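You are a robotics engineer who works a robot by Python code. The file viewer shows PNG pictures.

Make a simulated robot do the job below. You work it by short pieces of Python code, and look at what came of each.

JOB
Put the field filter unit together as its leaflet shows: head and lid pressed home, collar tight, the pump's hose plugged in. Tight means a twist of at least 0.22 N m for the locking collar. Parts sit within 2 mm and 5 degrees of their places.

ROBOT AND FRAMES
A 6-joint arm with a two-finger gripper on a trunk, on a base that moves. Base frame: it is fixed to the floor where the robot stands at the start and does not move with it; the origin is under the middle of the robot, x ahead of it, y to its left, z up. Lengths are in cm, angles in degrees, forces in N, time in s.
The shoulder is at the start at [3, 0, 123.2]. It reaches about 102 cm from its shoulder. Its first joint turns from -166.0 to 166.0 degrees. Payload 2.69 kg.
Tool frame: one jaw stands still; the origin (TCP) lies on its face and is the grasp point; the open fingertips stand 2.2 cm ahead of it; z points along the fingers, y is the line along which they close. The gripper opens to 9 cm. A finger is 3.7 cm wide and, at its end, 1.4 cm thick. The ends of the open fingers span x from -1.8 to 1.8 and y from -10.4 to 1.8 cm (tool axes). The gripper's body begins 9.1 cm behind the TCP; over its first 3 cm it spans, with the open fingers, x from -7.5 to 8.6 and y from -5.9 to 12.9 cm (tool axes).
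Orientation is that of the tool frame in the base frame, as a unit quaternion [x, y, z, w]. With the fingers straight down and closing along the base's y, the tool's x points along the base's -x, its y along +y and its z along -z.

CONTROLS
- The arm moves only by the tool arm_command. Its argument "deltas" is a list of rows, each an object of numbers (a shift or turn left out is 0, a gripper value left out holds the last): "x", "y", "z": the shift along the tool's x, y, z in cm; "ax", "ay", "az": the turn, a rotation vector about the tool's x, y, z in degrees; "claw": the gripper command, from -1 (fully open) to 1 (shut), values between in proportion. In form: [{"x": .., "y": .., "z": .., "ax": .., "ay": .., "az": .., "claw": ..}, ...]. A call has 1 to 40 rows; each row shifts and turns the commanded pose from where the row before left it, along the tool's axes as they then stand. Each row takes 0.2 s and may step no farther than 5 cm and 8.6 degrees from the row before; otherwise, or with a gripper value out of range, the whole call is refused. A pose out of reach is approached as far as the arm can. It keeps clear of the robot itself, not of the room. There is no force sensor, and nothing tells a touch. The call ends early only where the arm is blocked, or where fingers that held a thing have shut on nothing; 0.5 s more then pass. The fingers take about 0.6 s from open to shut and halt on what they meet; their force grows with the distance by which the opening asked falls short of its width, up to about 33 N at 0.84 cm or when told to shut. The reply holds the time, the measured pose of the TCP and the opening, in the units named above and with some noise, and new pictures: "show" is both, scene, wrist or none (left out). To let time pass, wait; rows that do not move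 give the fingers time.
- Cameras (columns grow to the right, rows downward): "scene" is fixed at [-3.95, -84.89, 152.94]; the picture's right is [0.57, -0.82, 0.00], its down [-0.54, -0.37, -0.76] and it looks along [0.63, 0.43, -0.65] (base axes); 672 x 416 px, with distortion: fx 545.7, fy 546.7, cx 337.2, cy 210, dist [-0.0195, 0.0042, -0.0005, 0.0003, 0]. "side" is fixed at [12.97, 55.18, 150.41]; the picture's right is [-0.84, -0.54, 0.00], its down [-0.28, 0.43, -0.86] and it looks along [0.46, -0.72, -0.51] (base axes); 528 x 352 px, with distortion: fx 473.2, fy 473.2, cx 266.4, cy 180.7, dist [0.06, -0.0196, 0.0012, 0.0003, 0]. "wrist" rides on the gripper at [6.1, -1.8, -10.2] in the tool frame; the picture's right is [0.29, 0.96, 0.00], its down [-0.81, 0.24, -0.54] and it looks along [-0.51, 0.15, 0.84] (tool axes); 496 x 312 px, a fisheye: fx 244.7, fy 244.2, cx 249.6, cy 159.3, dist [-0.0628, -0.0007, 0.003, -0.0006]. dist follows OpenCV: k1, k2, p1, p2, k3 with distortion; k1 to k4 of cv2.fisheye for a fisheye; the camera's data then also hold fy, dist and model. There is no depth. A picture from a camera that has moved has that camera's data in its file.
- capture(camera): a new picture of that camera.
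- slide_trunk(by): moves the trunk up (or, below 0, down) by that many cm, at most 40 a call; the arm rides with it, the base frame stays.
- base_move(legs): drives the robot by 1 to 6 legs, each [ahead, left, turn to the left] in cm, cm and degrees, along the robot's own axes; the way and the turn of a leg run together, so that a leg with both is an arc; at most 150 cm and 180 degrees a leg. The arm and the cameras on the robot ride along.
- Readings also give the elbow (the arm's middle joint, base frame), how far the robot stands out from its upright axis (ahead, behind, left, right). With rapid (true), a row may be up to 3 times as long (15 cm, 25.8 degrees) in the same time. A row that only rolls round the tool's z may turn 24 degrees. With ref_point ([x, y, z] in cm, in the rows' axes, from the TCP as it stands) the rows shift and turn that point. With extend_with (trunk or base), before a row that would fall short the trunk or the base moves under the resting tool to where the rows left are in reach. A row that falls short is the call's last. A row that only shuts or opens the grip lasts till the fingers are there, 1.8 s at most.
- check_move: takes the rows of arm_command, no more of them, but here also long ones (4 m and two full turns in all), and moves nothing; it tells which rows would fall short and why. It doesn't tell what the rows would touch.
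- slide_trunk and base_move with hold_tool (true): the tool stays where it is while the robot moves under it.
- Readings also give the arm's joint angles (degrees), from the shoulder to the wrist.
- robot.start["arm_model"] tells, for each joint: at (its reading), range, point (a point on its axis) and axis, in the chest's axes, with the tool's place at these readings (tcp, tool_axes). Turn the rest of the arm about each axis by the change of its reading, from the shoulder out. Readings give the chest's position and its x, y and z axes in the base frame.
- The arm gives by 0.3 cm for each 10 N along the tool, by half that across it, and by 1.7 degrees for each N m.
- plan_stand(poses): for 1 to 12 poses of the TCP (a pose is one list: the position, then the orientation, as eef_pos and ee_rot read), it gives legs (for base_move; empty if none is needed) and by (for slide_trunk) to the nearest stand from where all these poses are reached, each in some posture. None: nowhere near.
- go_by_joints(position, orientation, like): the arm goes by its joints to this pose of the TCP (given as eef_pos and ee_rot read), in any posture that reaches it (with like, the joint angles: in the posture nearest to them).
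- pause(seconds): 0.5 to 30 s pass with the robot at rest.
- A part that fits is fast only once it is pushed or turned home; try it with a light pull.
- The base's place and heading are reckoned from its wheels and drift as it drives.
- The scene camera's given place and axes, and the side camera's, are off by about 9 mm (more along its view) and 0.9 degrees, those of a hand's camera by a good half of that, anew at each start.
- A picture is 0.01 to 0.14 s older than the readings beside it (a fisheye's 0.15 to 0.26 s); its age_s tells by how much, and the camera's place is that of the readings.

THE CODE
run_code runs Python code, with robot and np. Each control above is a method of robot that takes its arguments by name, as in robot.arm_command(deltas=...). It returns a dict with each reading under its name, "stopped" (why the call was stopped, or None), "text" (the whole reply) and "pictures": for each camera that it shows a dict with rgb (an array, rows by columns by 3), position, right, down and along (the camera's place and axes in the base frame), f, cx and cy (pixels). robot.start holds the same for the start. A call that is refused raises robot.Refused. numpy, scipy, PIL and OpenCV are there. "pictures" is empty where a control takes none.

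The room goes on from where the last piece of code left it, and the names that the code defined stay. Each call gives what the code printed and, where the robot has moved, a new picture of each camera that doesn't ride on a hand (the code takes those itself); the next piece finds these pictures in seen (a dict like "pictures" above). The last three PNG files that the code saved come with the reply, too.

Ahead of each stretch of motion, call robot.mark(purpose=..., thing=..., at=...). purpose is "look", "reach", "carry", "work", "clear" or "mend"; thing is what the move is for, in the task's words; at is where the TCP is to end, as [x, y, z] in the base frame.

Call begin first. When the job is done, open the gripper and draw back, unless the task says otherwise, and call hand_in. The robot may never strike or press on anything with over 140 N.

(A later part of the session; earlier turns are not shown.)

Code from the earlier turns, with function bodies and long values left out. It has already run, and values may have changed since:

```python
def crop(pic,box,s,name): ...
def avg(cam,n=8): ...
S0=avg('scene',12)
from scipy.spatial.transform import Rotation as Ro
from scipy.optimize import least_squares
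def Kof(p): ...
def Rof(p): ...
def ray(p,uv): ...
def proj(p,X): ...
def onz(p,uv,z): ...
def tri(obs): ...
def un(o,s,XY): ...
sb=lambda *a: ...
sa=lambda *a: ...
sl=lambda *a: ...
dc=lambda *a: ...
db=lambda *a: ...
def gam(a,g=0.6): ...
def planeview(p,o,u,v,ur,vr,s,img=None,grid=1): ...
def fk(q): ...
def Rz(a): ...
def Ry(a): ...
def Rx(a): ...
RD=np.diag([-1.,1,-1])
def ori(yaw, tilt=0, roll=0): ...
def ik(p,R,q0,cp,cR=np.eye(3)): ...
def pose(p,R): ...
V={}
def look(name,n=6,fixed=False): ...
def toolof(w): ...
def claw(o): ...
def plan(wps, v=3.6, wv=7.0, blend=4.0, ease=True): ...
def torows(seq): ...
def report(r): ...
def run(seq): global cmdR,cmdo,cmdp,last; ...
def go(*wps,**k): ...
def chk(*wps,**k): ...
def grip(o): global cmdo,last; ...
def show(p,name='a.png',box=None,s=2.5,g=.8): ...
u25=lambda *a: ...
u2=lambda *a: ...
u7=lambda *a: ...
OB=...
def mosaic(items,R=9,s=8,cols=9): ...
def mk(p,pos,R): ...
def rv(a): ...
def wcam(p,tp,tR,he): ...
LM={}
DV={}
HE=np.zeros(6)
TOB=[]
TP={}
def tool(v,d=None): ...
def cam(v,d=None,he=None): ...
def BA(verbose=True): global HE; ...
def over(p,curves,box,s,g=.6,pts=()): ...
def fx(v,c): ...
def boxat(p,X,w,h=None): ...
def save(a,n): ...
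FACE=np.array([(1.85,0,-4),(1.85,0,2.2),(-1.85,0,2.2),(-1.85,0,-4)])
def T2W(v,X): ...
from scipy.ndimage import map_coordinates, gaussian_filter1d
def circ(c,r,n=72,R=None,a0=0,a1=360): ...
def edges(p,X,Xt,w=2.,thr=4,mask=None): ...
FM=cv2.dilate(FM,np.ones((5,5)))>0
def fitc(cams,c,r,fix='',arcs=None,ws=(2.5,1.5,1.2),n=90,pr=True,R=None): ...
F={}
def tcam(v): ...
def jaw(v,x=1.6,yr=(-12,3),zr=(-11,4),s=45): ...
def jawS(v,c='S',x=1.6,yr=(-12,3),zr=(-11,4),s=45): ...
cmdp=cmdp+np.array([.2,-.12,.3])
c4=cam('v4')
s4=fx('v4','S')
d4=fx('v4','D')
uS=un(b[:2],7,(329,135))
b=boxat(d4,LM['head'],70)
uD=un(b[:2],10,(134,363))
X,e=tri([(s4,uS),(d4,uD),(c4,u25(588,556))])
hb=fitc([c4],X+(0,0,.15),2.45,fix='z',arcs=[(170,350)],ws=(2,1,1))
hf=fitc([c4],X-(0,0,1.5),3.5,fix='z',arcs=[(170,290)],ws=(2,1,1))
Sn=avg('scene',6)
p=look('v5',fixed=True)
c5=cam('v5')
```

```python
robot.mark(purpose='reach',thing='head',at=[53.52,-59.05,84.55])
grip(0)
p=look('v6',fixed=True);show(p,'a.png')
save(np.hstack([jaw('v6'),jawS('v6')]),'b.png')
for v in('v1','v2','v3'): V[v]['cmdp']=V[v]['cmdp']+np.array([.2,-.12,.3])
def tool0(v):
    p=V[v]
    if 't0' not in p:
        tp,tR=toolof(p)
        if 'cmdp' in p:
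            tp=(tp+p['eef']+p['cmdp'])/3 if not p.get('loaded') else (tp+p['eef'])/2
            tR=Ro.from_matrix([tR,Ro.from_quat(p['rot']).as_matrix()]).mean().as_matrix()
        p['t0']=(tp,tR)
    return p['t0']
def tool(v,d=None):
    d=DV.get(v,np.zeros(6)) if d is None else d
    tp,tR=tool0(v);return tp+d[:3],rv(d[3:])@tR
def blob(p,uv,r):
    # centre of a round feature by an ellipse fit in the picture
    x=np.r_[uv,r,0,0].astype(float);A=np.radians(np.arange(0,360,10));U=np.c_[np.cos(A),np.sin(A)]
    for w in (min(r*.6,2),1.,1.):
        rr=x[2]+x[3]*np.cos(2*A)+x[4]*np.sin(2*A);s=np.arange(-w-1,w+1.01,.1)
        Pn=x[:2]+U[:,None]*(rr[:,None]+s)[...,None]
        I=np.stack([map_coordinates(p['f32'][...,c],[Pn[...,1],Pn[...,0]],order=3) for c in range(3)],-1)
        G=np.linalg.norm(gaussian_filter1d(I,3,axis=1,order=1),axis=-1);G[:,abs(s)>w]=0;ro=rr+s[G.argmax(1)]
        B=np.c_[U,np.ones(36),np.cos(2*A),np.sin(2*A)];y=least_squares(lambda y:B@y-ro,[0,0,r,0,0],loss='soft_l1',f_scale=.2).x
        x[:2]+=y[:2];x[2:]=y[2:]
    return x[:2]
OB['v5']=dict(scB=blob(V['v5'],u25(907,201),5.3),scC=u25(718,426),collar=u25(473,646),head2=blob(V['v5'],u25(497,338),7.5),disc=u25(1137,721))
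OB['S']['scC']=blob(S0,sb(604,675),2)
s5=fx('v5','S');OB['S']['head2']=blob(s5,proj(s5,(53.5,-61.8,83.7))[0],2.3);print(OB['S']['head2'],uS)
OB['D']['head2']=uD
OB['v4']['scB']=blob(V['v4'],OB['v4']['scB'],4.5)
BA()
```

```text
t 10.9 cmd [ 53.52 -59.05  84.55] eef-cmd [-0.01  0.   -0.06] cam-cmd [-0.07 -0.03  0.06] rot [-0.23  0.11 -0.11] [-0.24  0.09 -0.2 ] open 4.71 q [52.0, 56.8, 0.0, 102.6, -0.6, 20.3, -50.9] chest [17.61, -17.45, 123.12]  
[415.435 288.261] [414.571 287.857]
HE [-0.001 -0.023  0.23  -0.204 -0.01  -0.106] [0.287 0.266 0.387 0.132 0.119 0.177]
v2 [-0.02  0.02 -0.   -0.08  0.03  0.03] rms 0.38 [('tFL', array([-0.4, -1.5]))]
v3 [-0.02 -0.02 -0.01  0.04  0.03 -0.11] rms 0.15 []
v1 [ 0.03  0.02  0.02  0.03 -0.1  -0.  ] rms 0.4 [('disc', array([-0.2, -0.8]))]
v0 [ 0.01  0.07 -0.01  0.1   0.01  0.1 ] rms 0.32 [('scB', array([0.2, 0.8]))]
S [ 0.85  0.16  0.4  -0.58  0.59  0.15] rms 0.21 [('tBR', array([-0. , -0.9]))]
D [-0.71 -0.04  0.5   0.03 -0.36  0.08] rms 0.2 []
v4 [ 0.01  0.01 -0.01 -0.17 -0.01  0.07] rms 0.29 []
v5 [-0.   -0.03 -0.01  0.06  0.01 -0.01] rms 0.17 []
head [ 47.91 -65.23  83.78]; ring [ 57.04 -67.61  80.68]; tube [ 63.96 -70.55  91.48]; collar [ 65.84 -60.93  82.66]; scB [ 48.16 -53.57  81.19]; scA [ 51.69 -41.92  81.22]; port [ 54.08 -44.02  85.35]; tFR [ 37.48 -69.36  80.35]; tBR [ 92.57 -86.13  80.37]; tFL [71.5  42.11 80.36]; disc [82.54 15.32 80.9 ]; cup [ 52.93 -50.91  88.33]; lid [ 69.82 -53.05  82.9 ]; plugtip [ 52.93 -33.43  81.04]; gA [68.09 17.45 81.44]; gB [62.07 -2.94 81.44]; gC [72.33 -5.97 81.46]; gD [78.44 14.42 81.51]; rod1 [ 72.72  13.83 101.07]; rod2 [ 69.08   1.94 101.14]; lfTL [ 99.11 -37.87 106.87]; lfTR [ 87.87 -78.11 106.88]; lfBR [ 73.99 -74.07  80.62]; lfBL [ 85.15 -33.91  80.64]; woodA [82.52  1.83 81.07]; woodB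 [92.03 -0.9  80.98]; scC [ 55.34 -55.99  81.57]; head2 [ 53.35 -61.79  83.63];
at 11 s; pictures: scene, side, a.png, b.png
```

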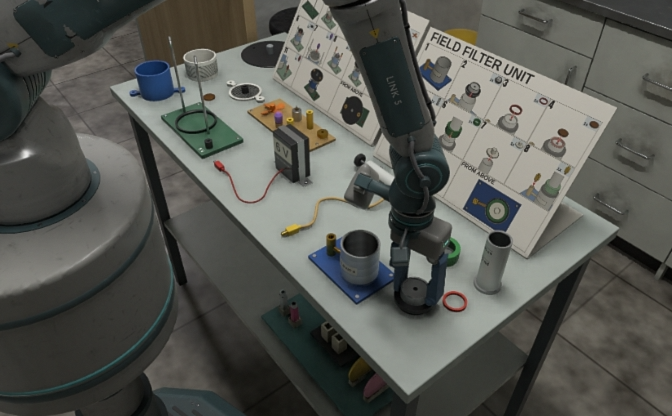

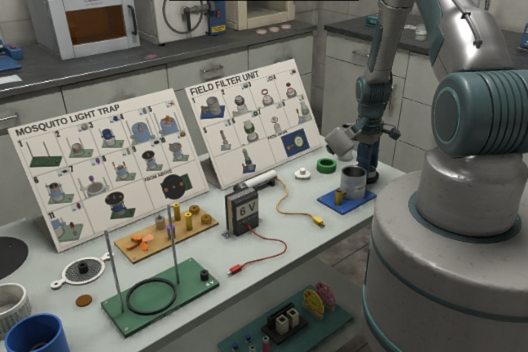

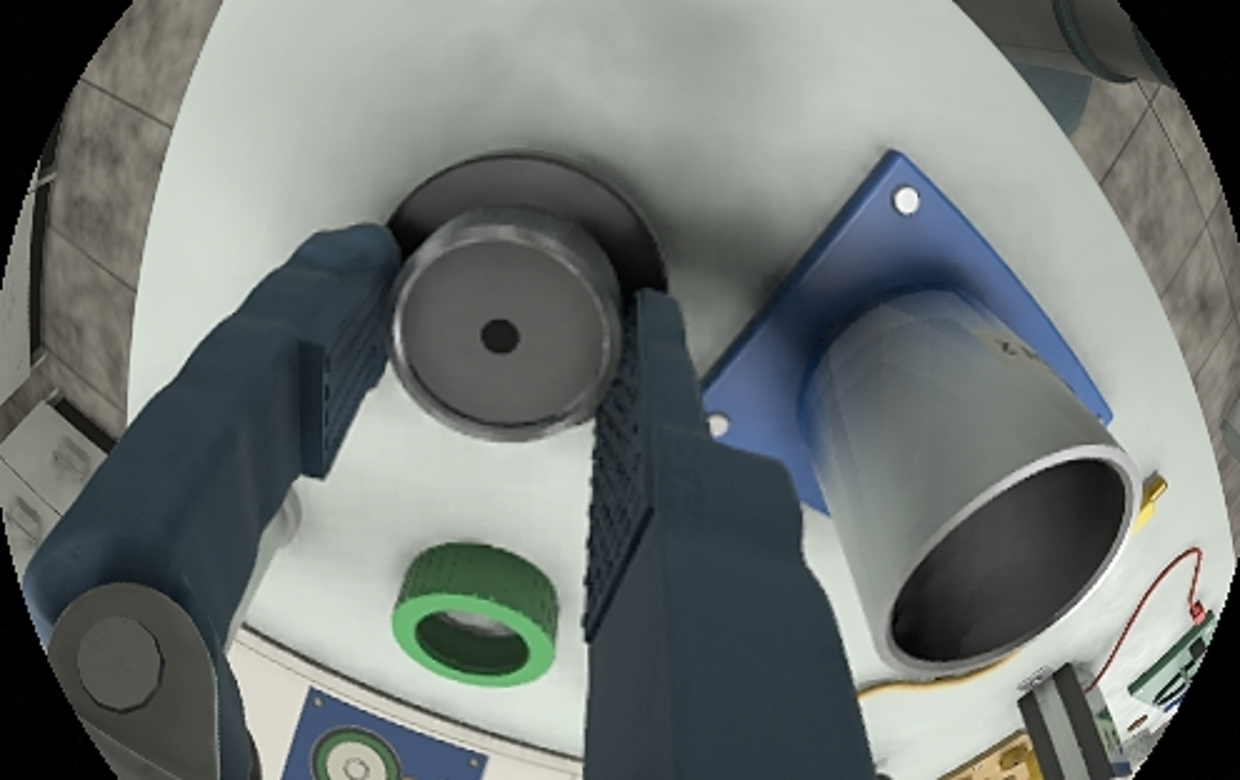

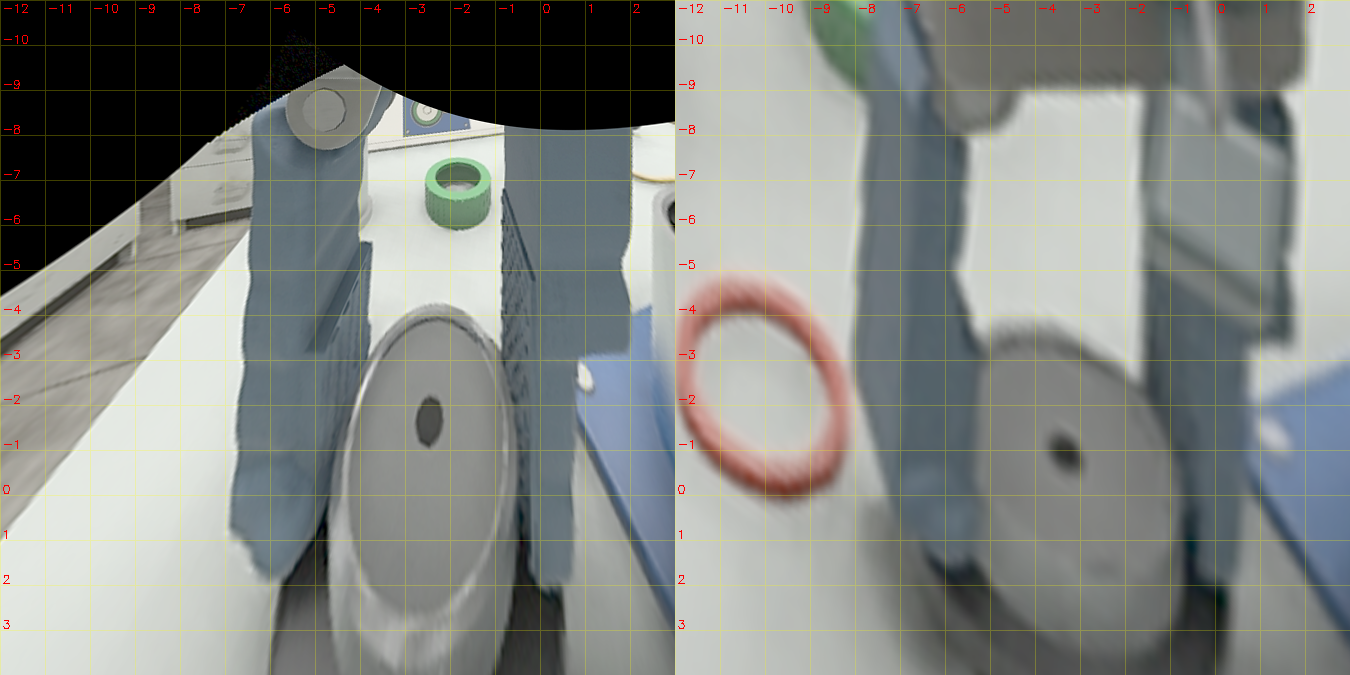

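```python
CIR={};CO={}
HE0=np.array([0,.22,.1,0,0,0.]);HES=np.array([.25,.1,.25,.35,.35,.35])
ZG=[('tFR','tBR','tFL'),('scA','scB','scC','scD'),('gA','gB','gC','gD'),('lfTL','lfTR'),('head','head2')]
def addc(v,name,arcs=None,p=None,w0=2.5,n=72):
    p=p or cam(v);x=CIR[name].copy();y=fitc([p],x[:3],x[3],fix='zr',arcs=[arcs],ws=(w0,1.2),pr=False)
    al=arcs or [(0,360)]
    if not isinstance(al,list): al=[al]
    A=np.radians(np.concatenate([np.arange(a,b,360/n) for a,b in al]));U=np.c_[np.cos(A),np.sin(A),0*A];Tn=np.c_[-np.sin(A),np.cos(A),0*A]
    X=y[:3]+y[3]*U;e,nn,ok=edges(p,X,X+.01*Tn,1.2,mask=FM if p['model']=='fisheye' else None);CO[v,name]=(U[ok],e,nn);OB.setdefault(v,{})
from scipy.sparse import lil_matrix
def BA(verbose=True,only=None):
    global HE
    names=[k for k in dict.fromkeys(k for v in OB for k in OB[v]) if sum(k in OB[v] for v in OB)>1];vs=list(OB);cn=[k for k in CIR if any(b==k for a,b in CO)]
    for k in names:
        if k not in LM: LM[k]=tri([(cam(v),OB[v][k]) for v in OB if k in OB[v]])[0]
    par={'HE':HE.copy()};par.update({('v',v):DV.get(v,np.zeros(6)).copy() for v in vs});par.update({('p',k):LM[k].copy() for k in names});par.update({('c',k):CIR[k].copy() for k in cn})
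    par.update({('p',k):LM.get(k,TP[k][0]).copy() for k in TP})
    B=[(['HE'],lambda he:(he-HE0)/HES,None,'')]
    for v in vs:
        sg=np.array([.7]*3+[.6]*3 if v in('S','D') else [.3,.3,.1,.12,.12,.4] if v=='v0' else [.07]*3+[.1]*3)
        B.append(([('v',v)],lambda d,sg=sg:d/sg,None,''))
        for k in OB[v]:
            if k in names: B.append((['HE',('v',v),('p',k)],lambda he,d,X,v=v,k=k:(proj(cc(v,d,he),X)[0]-OB[v][k]),(.35,.5),v+' '+k))
    for (v,k),(U,e,nn) in CO.items():
        B.append((['HE',('v',v),('c',k)],lambda he,d,x,v=v,U=U,e=e,nn=nn:((proj(cc(v,d,he),x[:3]+x[3]*U)-e)*nn).sum(1),(.9,.3),v+' '+k))
    for v,c,k,uv in TOB:
        def g(d,dc,X,v=v,c=c,uv=uv):
            tp,tR=tool(v,d);return proj(cam(c,dc),tp+tR@X)[0]-uv
        B.append(([('v',v),('v',c),('p',k)],g,(.35,.5),v+c+k))
    for k in TP: B.append(([('p',k)],lambda X,k=k:(X-TP[k][0])/TP[k][1],None,''))
    for g in ZG:
        g=[k for k in g if k in names]
        if len(g)>1: B.append(([('p',k) for k in g],lambda *X:(np.array(X)[:,2]-np.array(X)[:,2].mean())/.03,None,''))
    cache={}
    def cc(v,d,he):
        key=(v,d.tobytes(),he.tobytes())
        if key not in cache: cache[key]=cam(v,d,he)
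        return cache[key]
    off={};n=0
    for k in par: off[k]=n;n+=len(par[k])
    for it in range(7):
        Hh=np.eye(n)*1e-4;gg=np.zeros(n);res=[]
        for keys,fn,rb,nm in B:
            a=[par[k] for k in keys];r0=fn(*a);J=[];idx=[]
            for i,k in enumerate(keys):
                for j in range(len(a[i])):
                    b=list(a);b[i]=a[i].copy();b[i][j]+=1e-4;J.append((fn(*b)-r0)/1e-4);idx.append(off[k]+j)
            J=np.array(J).T;wt=np.ones(len(r0)) if rb is None else 1/rb[0]**2/(1+(r0/(rb[1]*(3 if it<2 else 1.3)))**2)
            Hh[np.ix_(idx,idx)]+=J.T@(J*wt[:,None]);gg[idx]+=J.T@(wt*r0)
            if rb: res.append((nm,r0))
        dx=-np.linalg.solve(Hh,gg)
        for k in par: par[k]=par[k]+dx[off[k]:off[k]+len(par[k])]
    HE=par['HE']
    for k in par:
        if k!='HE': {'v':DV,'p':LM,'c':CIR}[k[0]][k[1]]=par[k]
    if verbose:
        print('HE',HE,np.sqrt(np.diag(np.linalg.inv(Hh)))[:6])
        print('big',[(nm,r.round(1) if len(r)==2 else np.median(abs(r)).round(2)) for nm,r in res if (abs(r).max()>.8 if len(r)==2 else np.median(abs(r))>.3)])
        for v in (only or vs[-3:]): print(v,DV[v].round(2),('tool-cmd',(tool(v)[0]-V[v]['cmdp']).round(2),Ro.from_matrix(tool(v)[1]@V[v]['cmdR'].T).as_rotvec(degrees=True).round(2)) if 'cmdp' in V[v] else '')
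        print({k:CIR[k].round(2).tolist() for k in cn},{k:LM[k].round(2).tolist() for k in('scA','scB','tFR','port')})
del OB['v5']['scC']
for v in OB:
    for k in('collar','cup','tube','ring'): OB[v].pop(k,None)
CIR['cupi']=np.array([53.0,-50.85,88.25,3.0]);CIR['coli']=np.array([65.85,-60.93,82.85,2.08]);CIR['tubei']=np.array([63.95,-70.55,91.55,1.72])
CIR['colo']=np.array([65.85,-60.93,82.85,2.98]);CIR['ringt']=np.array([57.04,-67.62,80.85,2.1]);CIR['ringb']=np.array([57.04,-67.62,80.38,2.1])
for v in('v0','v3','v4','v5','S','D'): addc(v,'cupi',w0=1.5)
for v in('v1','v2','v3','v4','v5','S','D'): addc(v,'coli',w0=1.5);addc(v,'colo',w0=1.5)
for v in('v1','v2','v3','S','D'): addc(v,'tubei',w0=1.5)
OB['v6']=dict(scB=blob(V['v6'],u25(906,199),5.3),disc=u25(1137,722));addc('v6','cupi');addc('v6','coli');addc('v6','colo')
BA(only=list(OB))
c6=cam('v6');h=fitc([c6],LM['head2'],.39,fix='z');tp,tR=tool('v6');headT=tR.T@(h[:3]-tp);print('head in tool',headT)
tgt=CIR['cupi'][:3]-RD@headT;tgt[2]=93.0;print(tgt)
robot.mark(purpose='carry',thing='head',at=[tgt[0],tgt[1],91.3])
go(((53.5,-58.8,94),),((tgt[0],tgt[1],94.2),),(tgt,),v=3,blend=3)
p=look('v7',fixed=True);show(p,'a.png')
save(np.hstack([over(fx('v7',c),[circ(CIR['cupi'][:3],3.0)],boxat(fx('v7',c),CIR['cupi'][:3],w),700/w) for c,w in(('S',100),('D',70))]),'c.png')
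```

```text
HE [-0.042  0.202  0.191 -0.272 -0.002 -0.143] [0.228 0.098 0.227 0.089 0.085 0.147]
big [('v2 tFL', array([-0.5, -1.8])), ('v1 tFR', array([-0.9,  0.1])), ('v1 tBR', array([-1. ,  0.1])), ('v0 scB', array([0.1, 1.2])), ('v0 scA', array([0.1, 0.9])), ('v5 cupi', np.float64(0.37))]
v2 [-0.01  0.   -0.04 -0.05  0.03  0.01] ('tool-cmd', array([-0.08,  0.1 , -0.04]), array([-0.05, -0.12,  0.22]))
v3 [-0.02 -0.01 -0.    0.02  0.06 -0.1 ] ('tool-cmd', array([-0.04,  0.01, -0.06]), array([-0.31,  0.16, -0.21]))
v1 [ 0.02  0.04  0.03  0.03 -0.07  0.03] ('tool-cmd', array([-0.12,  0.12, -0.17]), array([-0.01, -0.01,  0.05]))
v0 [-0.07 -0.   -0.05  0.03  0.04  0.2 ] 
S [ 0.63  0.37  0.4  -0.63  0.4   0.2 ] 
D [-0.94  0.5   0.29 -0.09 -0.56  0.08] 
v4 [-0.01  0.02 -0.04 -0.03  0.    0.04] ('tool-cmd', array([ 0.01,  0.1 , -0.07]), array([-0.09, -0.1 , -0.01]))
v5 [ 0.   -0.04  0.03  0.05 -0.    0.01] ('tool-cmd', array([ 0.01, -0.09, -0.04]), array([-0.05,  0.2 , -0.16]))
v6 [ 0.02 -0.03  0.05 -0.01 -0.06  0.02] ('tool-cmd', array([-0.  , -0.04,  0.05]), array([-0.25,  0.04, -0.14]))
{'cupi': [53.06, -50.57, 88.27, 3.0], 'coli': [65.89, -60.68, 82.9, 2.07], 'tubei': [64.04, -70.29, 91.6, 1.72], 'colo': [65.93, -60.67, 82.85, 2.95]} {'scA': [51.73, -41.64, 81.26], 'scB': [48.19, -53.32, 81.24], 'tFR': [37.53, -69.12, 80.33], 'port': [54.12, -43.75, 85.38]}
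fit [ 53.336 -61.482  83.777   0.398] mad 0.18 n [90]
head in tool [ 0.174 -2.391  0.833]
[ 53.23  -48.177  93.   ]
t 13.2 cmd [ 53.23 -48.18  93.  ] eef-cmd [-0.13  0.3  -0.44] cam-cmd [-0.15  0.33 -0.29] rot [-0.23  0.23 -0.11] [-0.1   0.03 -0.2 ] open 4.71 q [43.5, 41.1, 0.0, 121.7, -0.9, 16.9, -42.1] chest [17.7, -17.33, 123.12]
at 13 s; pictures: scene, side, a.png, c.png
```

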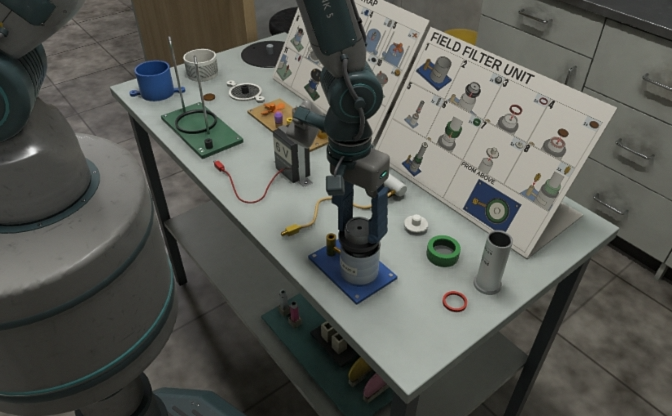

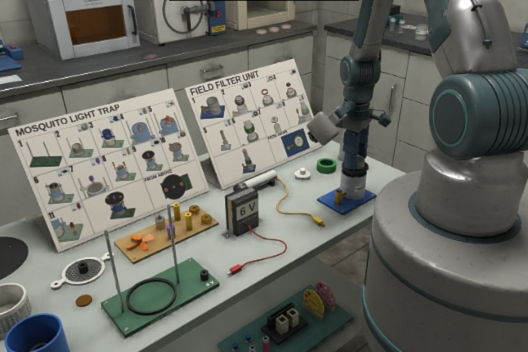

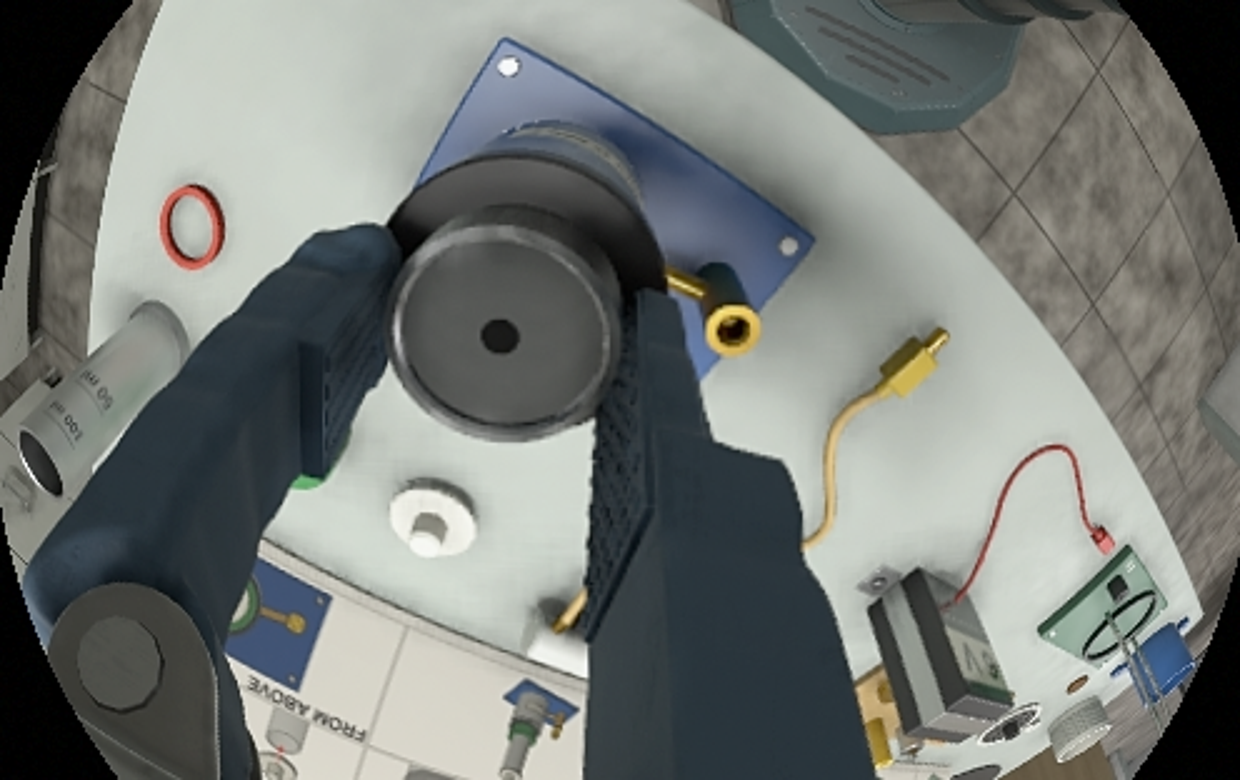

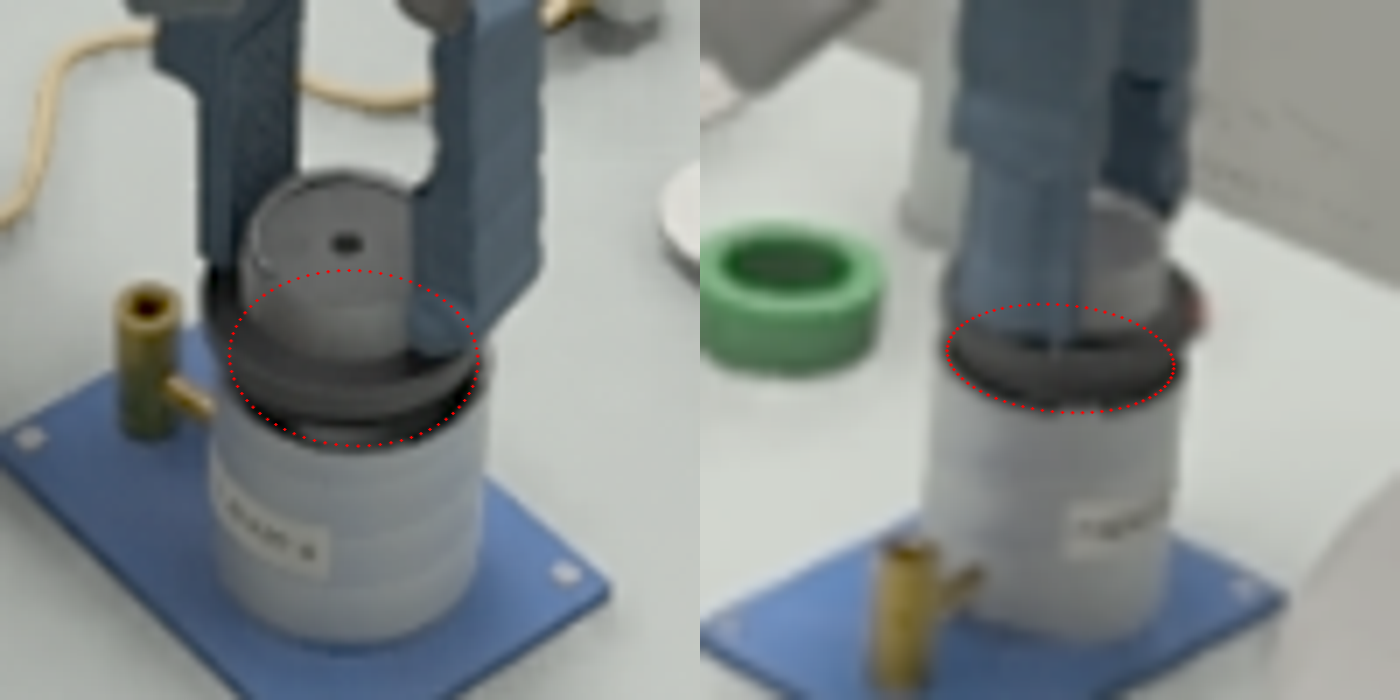

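```python
p=V['v7'];p['loaded']=True;p.pop('t0',None)
OB['v7']=dict(scB=blob(p,u25(508,66),4.2),scA=blob(p,u25(788,246),3.6),disc=u25(1077,684),lid=u25(425,543),tFL=u25(1205,618))
for v in OB: OB[v].pop('port',None)
CIR['porto']=np.array([54.12,-43.75,85.38,.85]);CIR['porti']=np.array([54.12,-43.75,85.38,.45])
CIR['porto']=fitc([cam('v7'),cam('S'),cam('v2')],LM['port'],.85,ws=(3,1.5,1))
for v in('v7','S','v2'): addc(v,'porto',w0=1.5)
addc('v7','tubei')
s7=fx('v7','S');b=boxat(s7,CIR['cupi'][:3],100);uS=blob(s7,un(b[:2],7,(346,243)),2.2)
OB['v7']['head3']=blob(p,u25(499,336),7.5);OB['S']['head3']=uS
OB['v3']['scB']=blob(V['v3'],OB['v3']['scB'],3.5);OB['v3']['scA']=blob(V['v3'],OB['v3']['scA'],2.4);OB['v3']['head']=blob(V['v3'],OB['v3']['head'],4.6)
BA()
c7=cam('v7');tp,tR=tool('v7');print(tp+tR@headT,LM['head3'])
cv=[circ(x[:3],x[3]) for x in CIR.values()]+[circ(np.r_[CIR['cupi'][:2],81.1],3.4)]
save(over(c7,cv,(150,0,400,180),5.5),'a.png')
save(over(cam('v6'),cv,(290,90,480,290),6),'b.png')
```

```text
fit [ 53.799 -44.053  85.94    0.699] mad 0.21 n [57, 79, 82]
HE [-0.056  0.201  0.193 -0.147  0.009 -0.185] [0.227 0.098 0.227 0.081 0.083 0.133]
big [('v2 tFL', array([-0.3, -1.7])), ('v1 tFR', array([-0.9,  0.1])), ('v1 tBR', array([-1.,  0.])), ('v0 scB', array([-0. ,  1.2])), ('v0 scA', array([0.1, 1. ])), ('v7 tFL', array([-0.5, -1.6])), ('v5 cupi', np.float64(0.41)), ('v7 porto', np.float64(0.33))]
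v5 [ 0.01 -0.04  0.    0.05  0.    0.02] ('tool-cmd', array([ 0.01, -0.09, -0.06]), array([-0.04,  0.21, -0.15]))
v6 [ 0.03 -0.02  0.02 -0.   -0.05  0.02] ('tool-cmd', array([ 0.  , -0.04,  0.02]), array([-0.24,  0.05, -0.14]))
v7 [-0.02 -0.05  0.08 -0.1  -0.06 -0.06] ('tool-cmd', array([-0.16,  0.27, -0.28]), array([-0.27,  0.07, -0.21]))
{'cupi': [53.07, -50.58, 88.22, 3.0], 'coli': [65.92, -60.68, 82.85, 2.07], 'tubei': [64.14, -70.29, 91.55, 1.72], 'colo': [65.97, -60.68, 82.8, 2.96], 'porto': [53.76, -44.11, 85.94, 0.71]} {'scA': [51.73, -41.64, 81.21], 'scB': [48.2, -53.35, 81.2], 'tFR': [37.54, -69.16, 80.33], 'port': [54.12, -43.75, 85.38]}
[ 52.886 -50.305  91.899] [ 52.899 -50.327  91.887]
at 13 s; pictures: a.png, b.png
```

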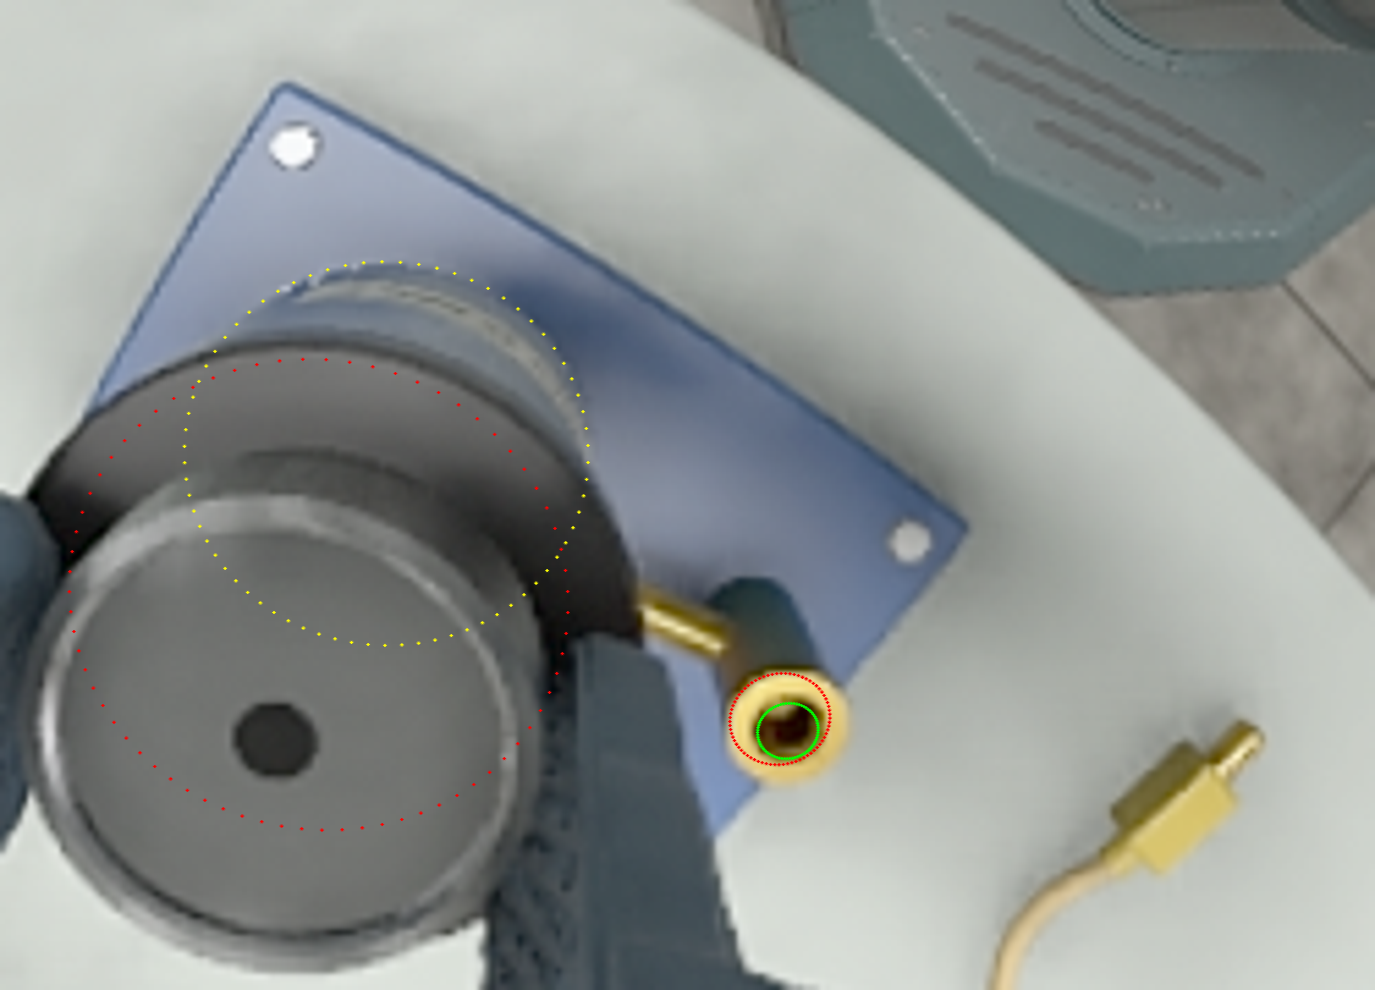

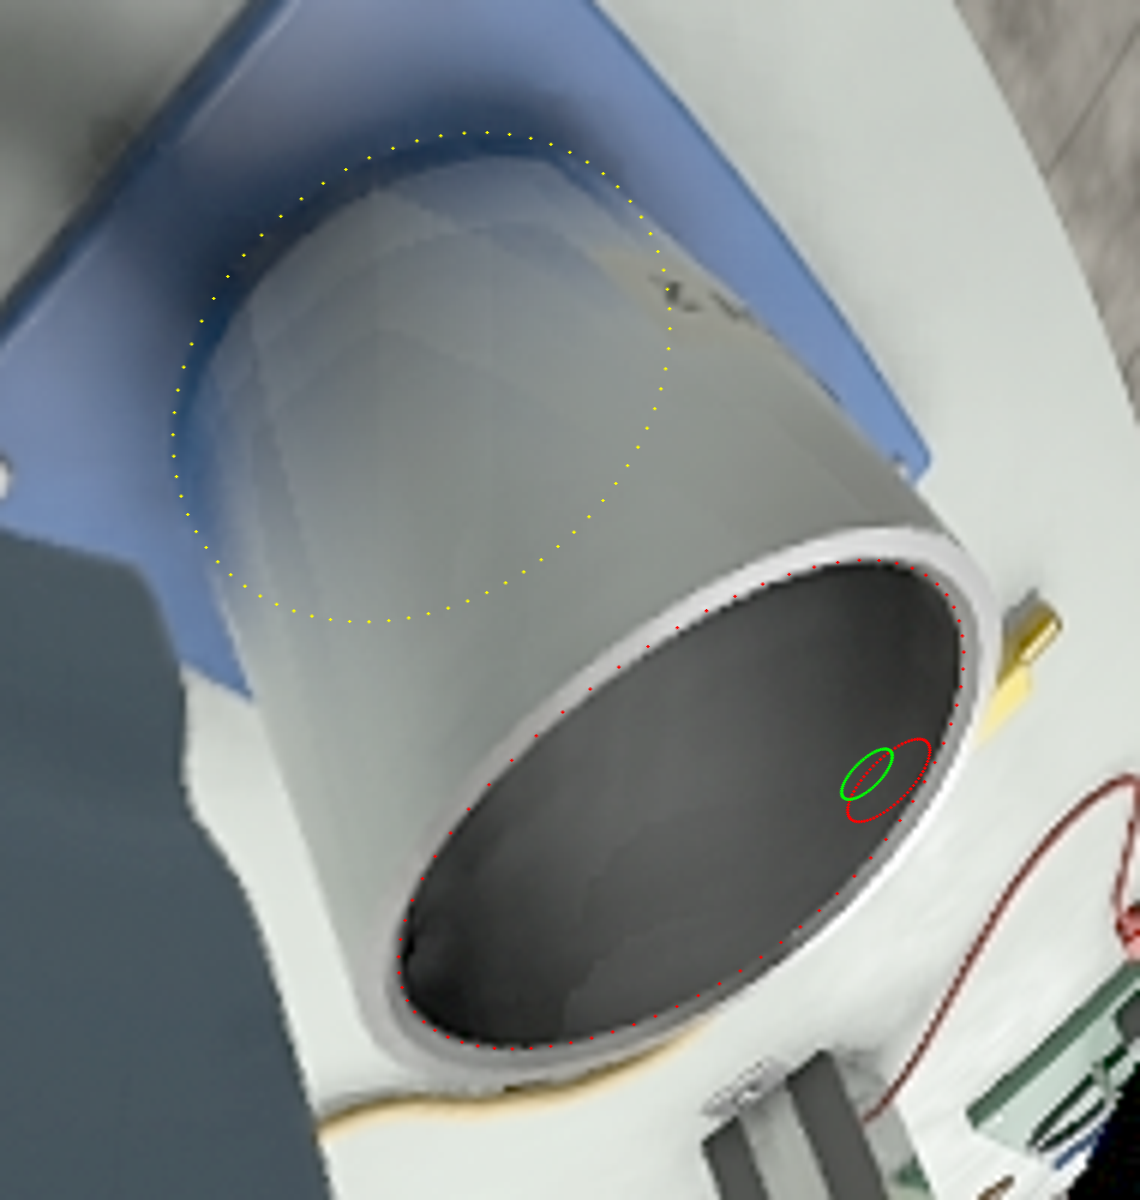

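```python
for k in list(CO):
    if k[1] in('porto','cupi'): del CO[k]
def az(p,c): d=np.array(c[:2])-p['position'][:2];return np.degrees(np.arctan2(d[1],d[0]))
def far(p,c,h=90): a=az(p,c);return (a-h,a+h)
def near(p,c,h=90): a=az(p,c)+180;return (a-h,a+h)
CIR['cupo']=fitc([cam(v) for v in('v4','v5','v6','v3')],(53.0,-50.6,88.35),3.3,ws=(1.5,1,1))
for v in('v3','v4','v5','v6'): addc(v,'cupo',w0=1.)
addc('S','cupo',far(cam('S'),CIR['cupo']),w0=1)
vs=('v3','v4','v5','v6','S','D')
CIR['cupi']=fitc([cam(v) for v in vs],CIR['cupi'][:3],3.,arcs=[far(cam(v),CIR['cupi'],110) for v in vs],ws=(1,1))
for v in vs: addc(v,'cupi',far(cam(v),CIR['cupi'],110),w0=1.)
CIR['porto']=fitc([cam('v7'),cam('S'),cam('v2')],LM['port'],.87,ws=(1,1),fix='z')
for v in('v7','S','v2'): addc(v,'porto',w0=1.)
for v in OB: OB[v].pop('tFL',None) if v.startswith('v') else None
BA()
c7=cam('v7');tp,tR=tool('v7');print(tp+tR@headT,LM['head3'])
cv=[circ(CIR[k][:3],CIR[k][3]) for k in('cupi','cupo','porto')]+[circ(np.r_[CIR['cupo'][:2],81.1],3.3)]
save(np.hstack([over(cam('v6'),cv,(300,100,470,280),5),over(cam('S'),cv,(315,215,395,305),10)]),'b.png')
```

```text
fit [ 52.979 -50.592  88.319   3.292] mad 0.25 n [49, 69, 72, 36]
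fit [ 53.102 -50.55   88.183   2.997] mad 0.13 n [38, 45, 55, 55, 42, 52]
fit [ 54.064 -43.774  85.375   0.89 ] mad 0.23 n [90, 68, 65]
HE [-0.057  0.202  0.204 -0.163 -0.02  -0.218] [0.227 0.098 0.227 0.091 0.084 0.135]
big [('v1 tBR', array([-1.,  0.])), ('D head2', array([ 0.9, -0. ])), ('v3 cupo', np.float64(0.58)), ('v4 cupo', np.float64(0.3)), ('v5 cupo', np.float64(0.3)), ('S cupo', np.float64(0.58))]
v5 [-0.   -0.03  0.02  0.07  0.04  0.02] ('tool-cmd', array([ 0.  , -0.09, -0.05]), array([-0.02,  0.25, -0.15]))
v6 [ 0.04 -0.02  0.02 -0.02 -0.03  0.01] ('tool-cmd', array([ 0.01, -0.03,  0.02]), array([-0.25,  0.07, -0.14]))
v7 [-0.03 -0.06  0.09 -0.06 -0.06 -0.04] ('tool-cmd', array([-0.16,  0.25, -0.27]), array([-0.22,  0.07, -0.2 ]))
{'cupi': [53.12, -50.53, 88.17, 3.0], 'coli': [65.93, -60.66, 82.85, 2.07], 'tubei': [64.15, -70.27, 91.53, 1.72], 'colo': [65.98, -60.66, 82.8, 2.96], 'porto': [54.15, -43.7, 85.2, 0.91], 'cupo': [53.03, -50.5, 88.27, 3.32]} {'scA': [51.73, -41.62, 81.2], 'scB': [48.2, -53.34, 81.19], 'tFR': [37.56, -69.14, 80.32], 'port': [54.12, -43.75, 85.38]}
[ 52.882 -50.318  91.904] [ 52.87  -50.328  91.941]
at 13 s; pictures: b.png
```

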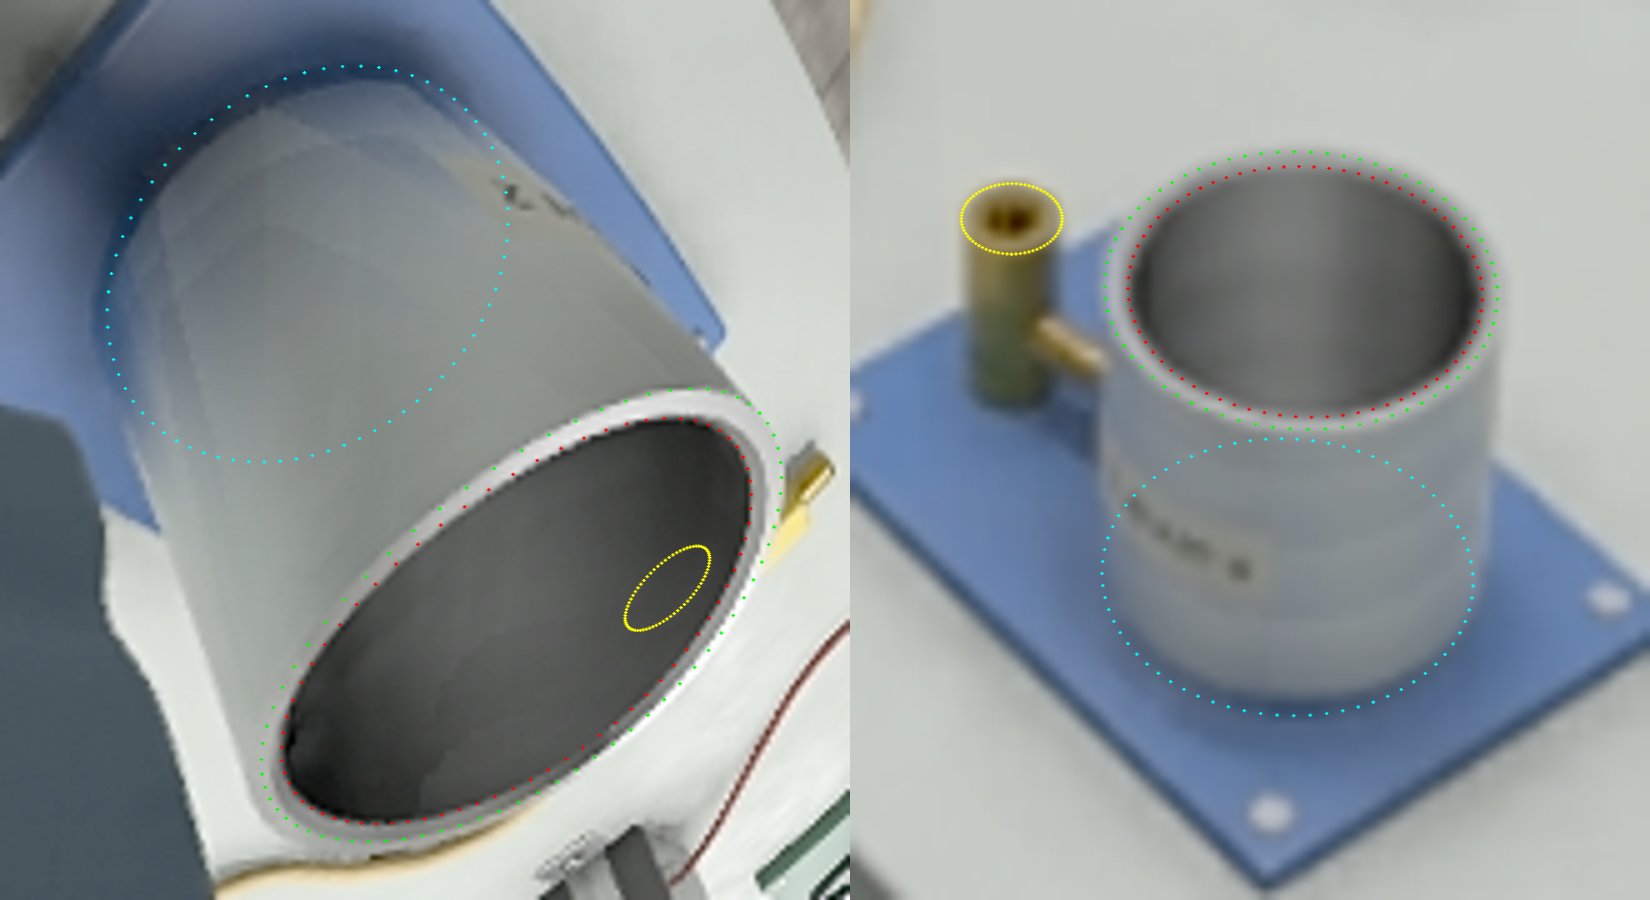

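```python
def rel(*d): return cmdp+np.array(d,float)
def track(v,keys={'scB':4.2,'scA':3.6},circs=('porto',),loaded=True):
    p=V[v];p['loaded']=loaded;p.pop('t0',None);c=cam(v);OB.setdefault(v,{})
    for k in keys:
        x=fitc([c],LM[k],.39,fix='zr',ws=(3.5,2,1),pr=False);u=proj(c,x[:3])[0];r=np.linalg.norm(proj(c,circ(x[:3],.39))-u,axis=1).mean()
        OB[v][k]=blob(p,u,r)
    for k in circs: addc(v,k,w0=3)
def pnp(v,pr=True):
    def f(d):
        c=cam(v,d);r=[d/np.array([.08]*3+[.1]*3)]
        r+=[(proj(c,LM[k])[0]-u)/.3 for k,u in OB[v].items() if k in LM]
        r+=[((proj(c,CIR[k][:3]+CIR[k][3]*U)-e)*nn).sum(1)/.9 for (a,k),(U,e,nn) in CO.items() if a==v]
        return np.concatenate(r)
    s=least_squares(f,np.zeros(6),loss='soft_l1');DV[v]=s.x;tp,tR=tool(v)
    if pr: print(v,'tool',tp.round(2),'-cmd',(tp-V[v]['cmdp']).round(2),Ro.from_matrix(tR@V[v]['cmdR'].T).as_rotvec(degrees=True).round(2),'d',s.x.round(2),'maxres',abs(s.fun[6:]).max().round(1))
    return tp,tR
go((rel(.18,-.21,0),),(rel(.18,-.21,-.75),),v=.3,blend=0,ease=False)
p=look('v8',fixed=True);show(p,'a.png');track('v8');tp,tR=pnp('v8');print(tp+tR@headT,blob(p,u25(499,336),7.5),OB['v7']['head3'])
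def fixedview(v,X,cv=(),ws=(100,70),name='c.png',g=.6): save(np.hstack([over(fx(v,c),cv,boxat(fx(v,c),X,w),700/w,g) for c,w in zip('SD',ws)]),name)
fixedview('v8',CIR['cupo'][:3])
```

```text
t 14.2 cmd [ 53.41 -48.39  92.25] eef-cmd [-0.21  0.32 -0.18] cam-cmd [-0.22  0.31 -0.07] rot [-0.57  0.11 -0.11] [-0.59  0.12 -0.03] open 4.71 q [43.5, 42.1, 0.0, 121.1, -1.6, 16.3, -41.4] chest [17.56, -17.27, 123.15]  
v8 tool [ 53.28 -48.18  92.26] -cmd [-0.13  0.21  0.01] [-0.57  0.11 -0.14] d [ 0.08 -0.1   0.14  0.01 -0.01 -0.06] maxres 1.2
[ 53.097 -50.576  91.454] [199.58  134.122] [199.586 134.103]
at 14 s; pictures: scene, side, a.png, c.png
```

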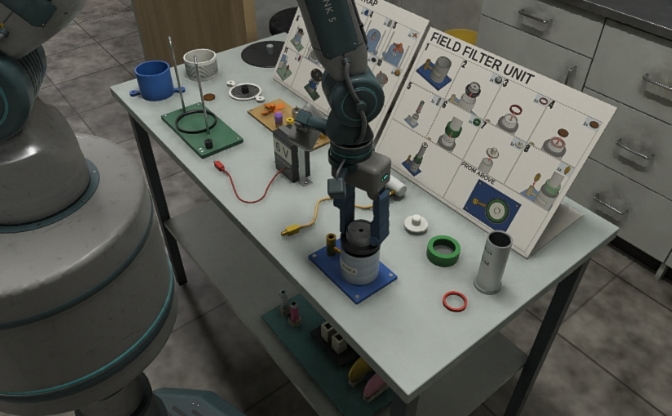

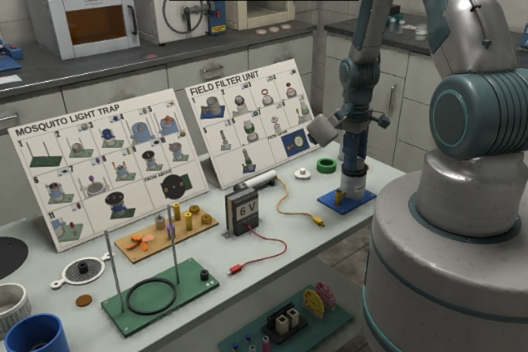

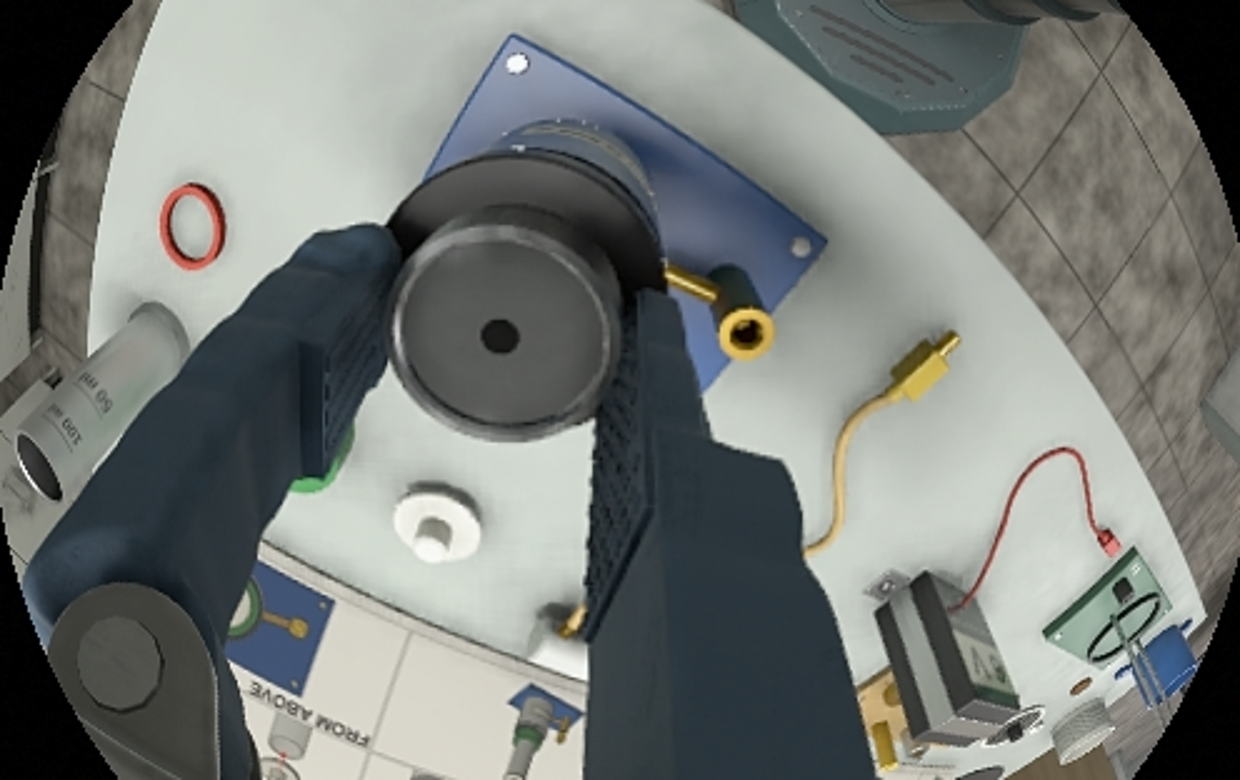

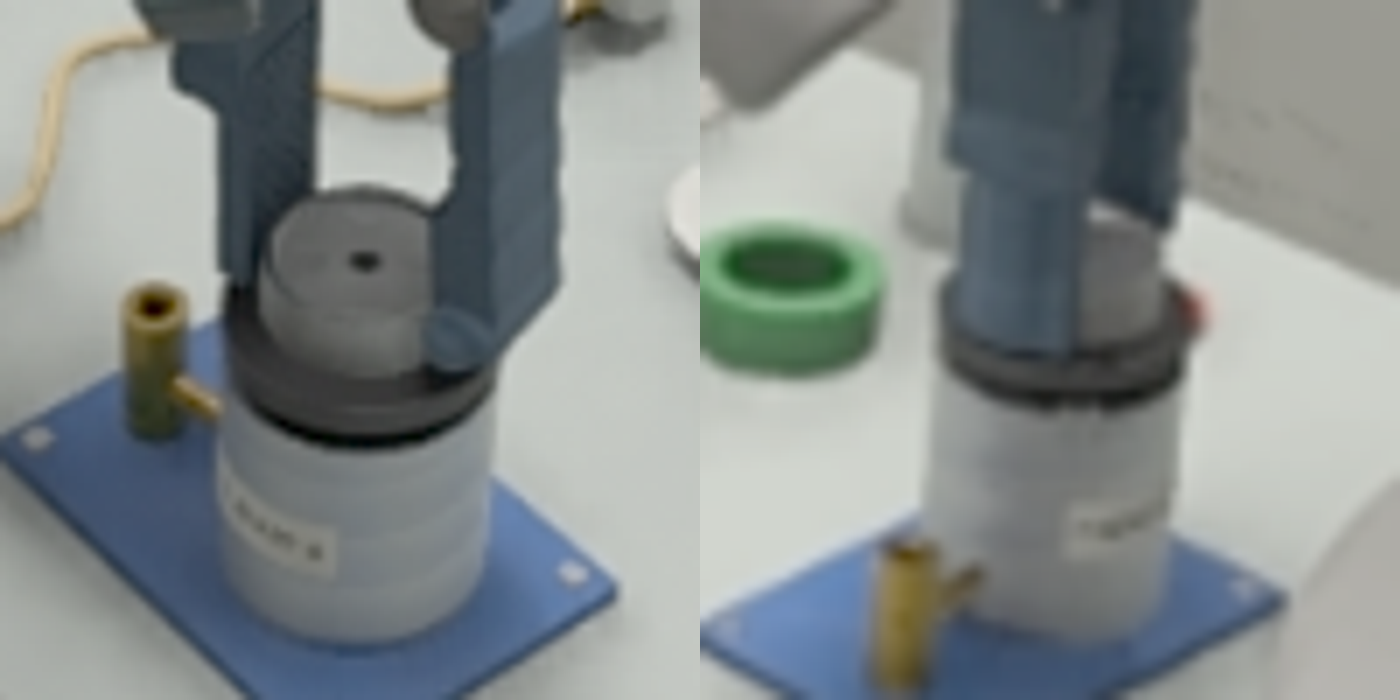

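```python
robot.mark(purpose='work',thing='head',at=[53.3,-48.2,91.3])
go((rel(0,0,-1.4),),v=.35,ease=False)
p=look('v9',fixed=True);track('v9');tp,tR=pnp('v9');print(tp+tR@headT,blob(p,u25(499,336),7.5))
fixedview('v9',CIR['cupo'][:3])
```

```text
t 15.4 cmd [ 53.41 -48.39  90.85] eef-cmd [-0.17  0.44  0.37] cam-cmd [-0.13  0.23  0.53] rot [-0.23  0.11 -0.34] [-0.19  0.21 -0.31] open 4.71 q [43.5, 43.4, 0.0, 120.4, -1.0, 16.1, -41.8] chest [17.37, -17.23, 123.2]  
v9 tool [ 53.26 -48.11  91.36] -cmd [-0.15  0.28  0.51] [-0.2   0.17 -0.34] d [ 0.   -0.05  0.06  0.01  0.   -0.01] maxres 1.2
[ 53.072 -50.498  90.532] [199.509 134.152]
at 15 s; pictures: scene, side, c.png
```

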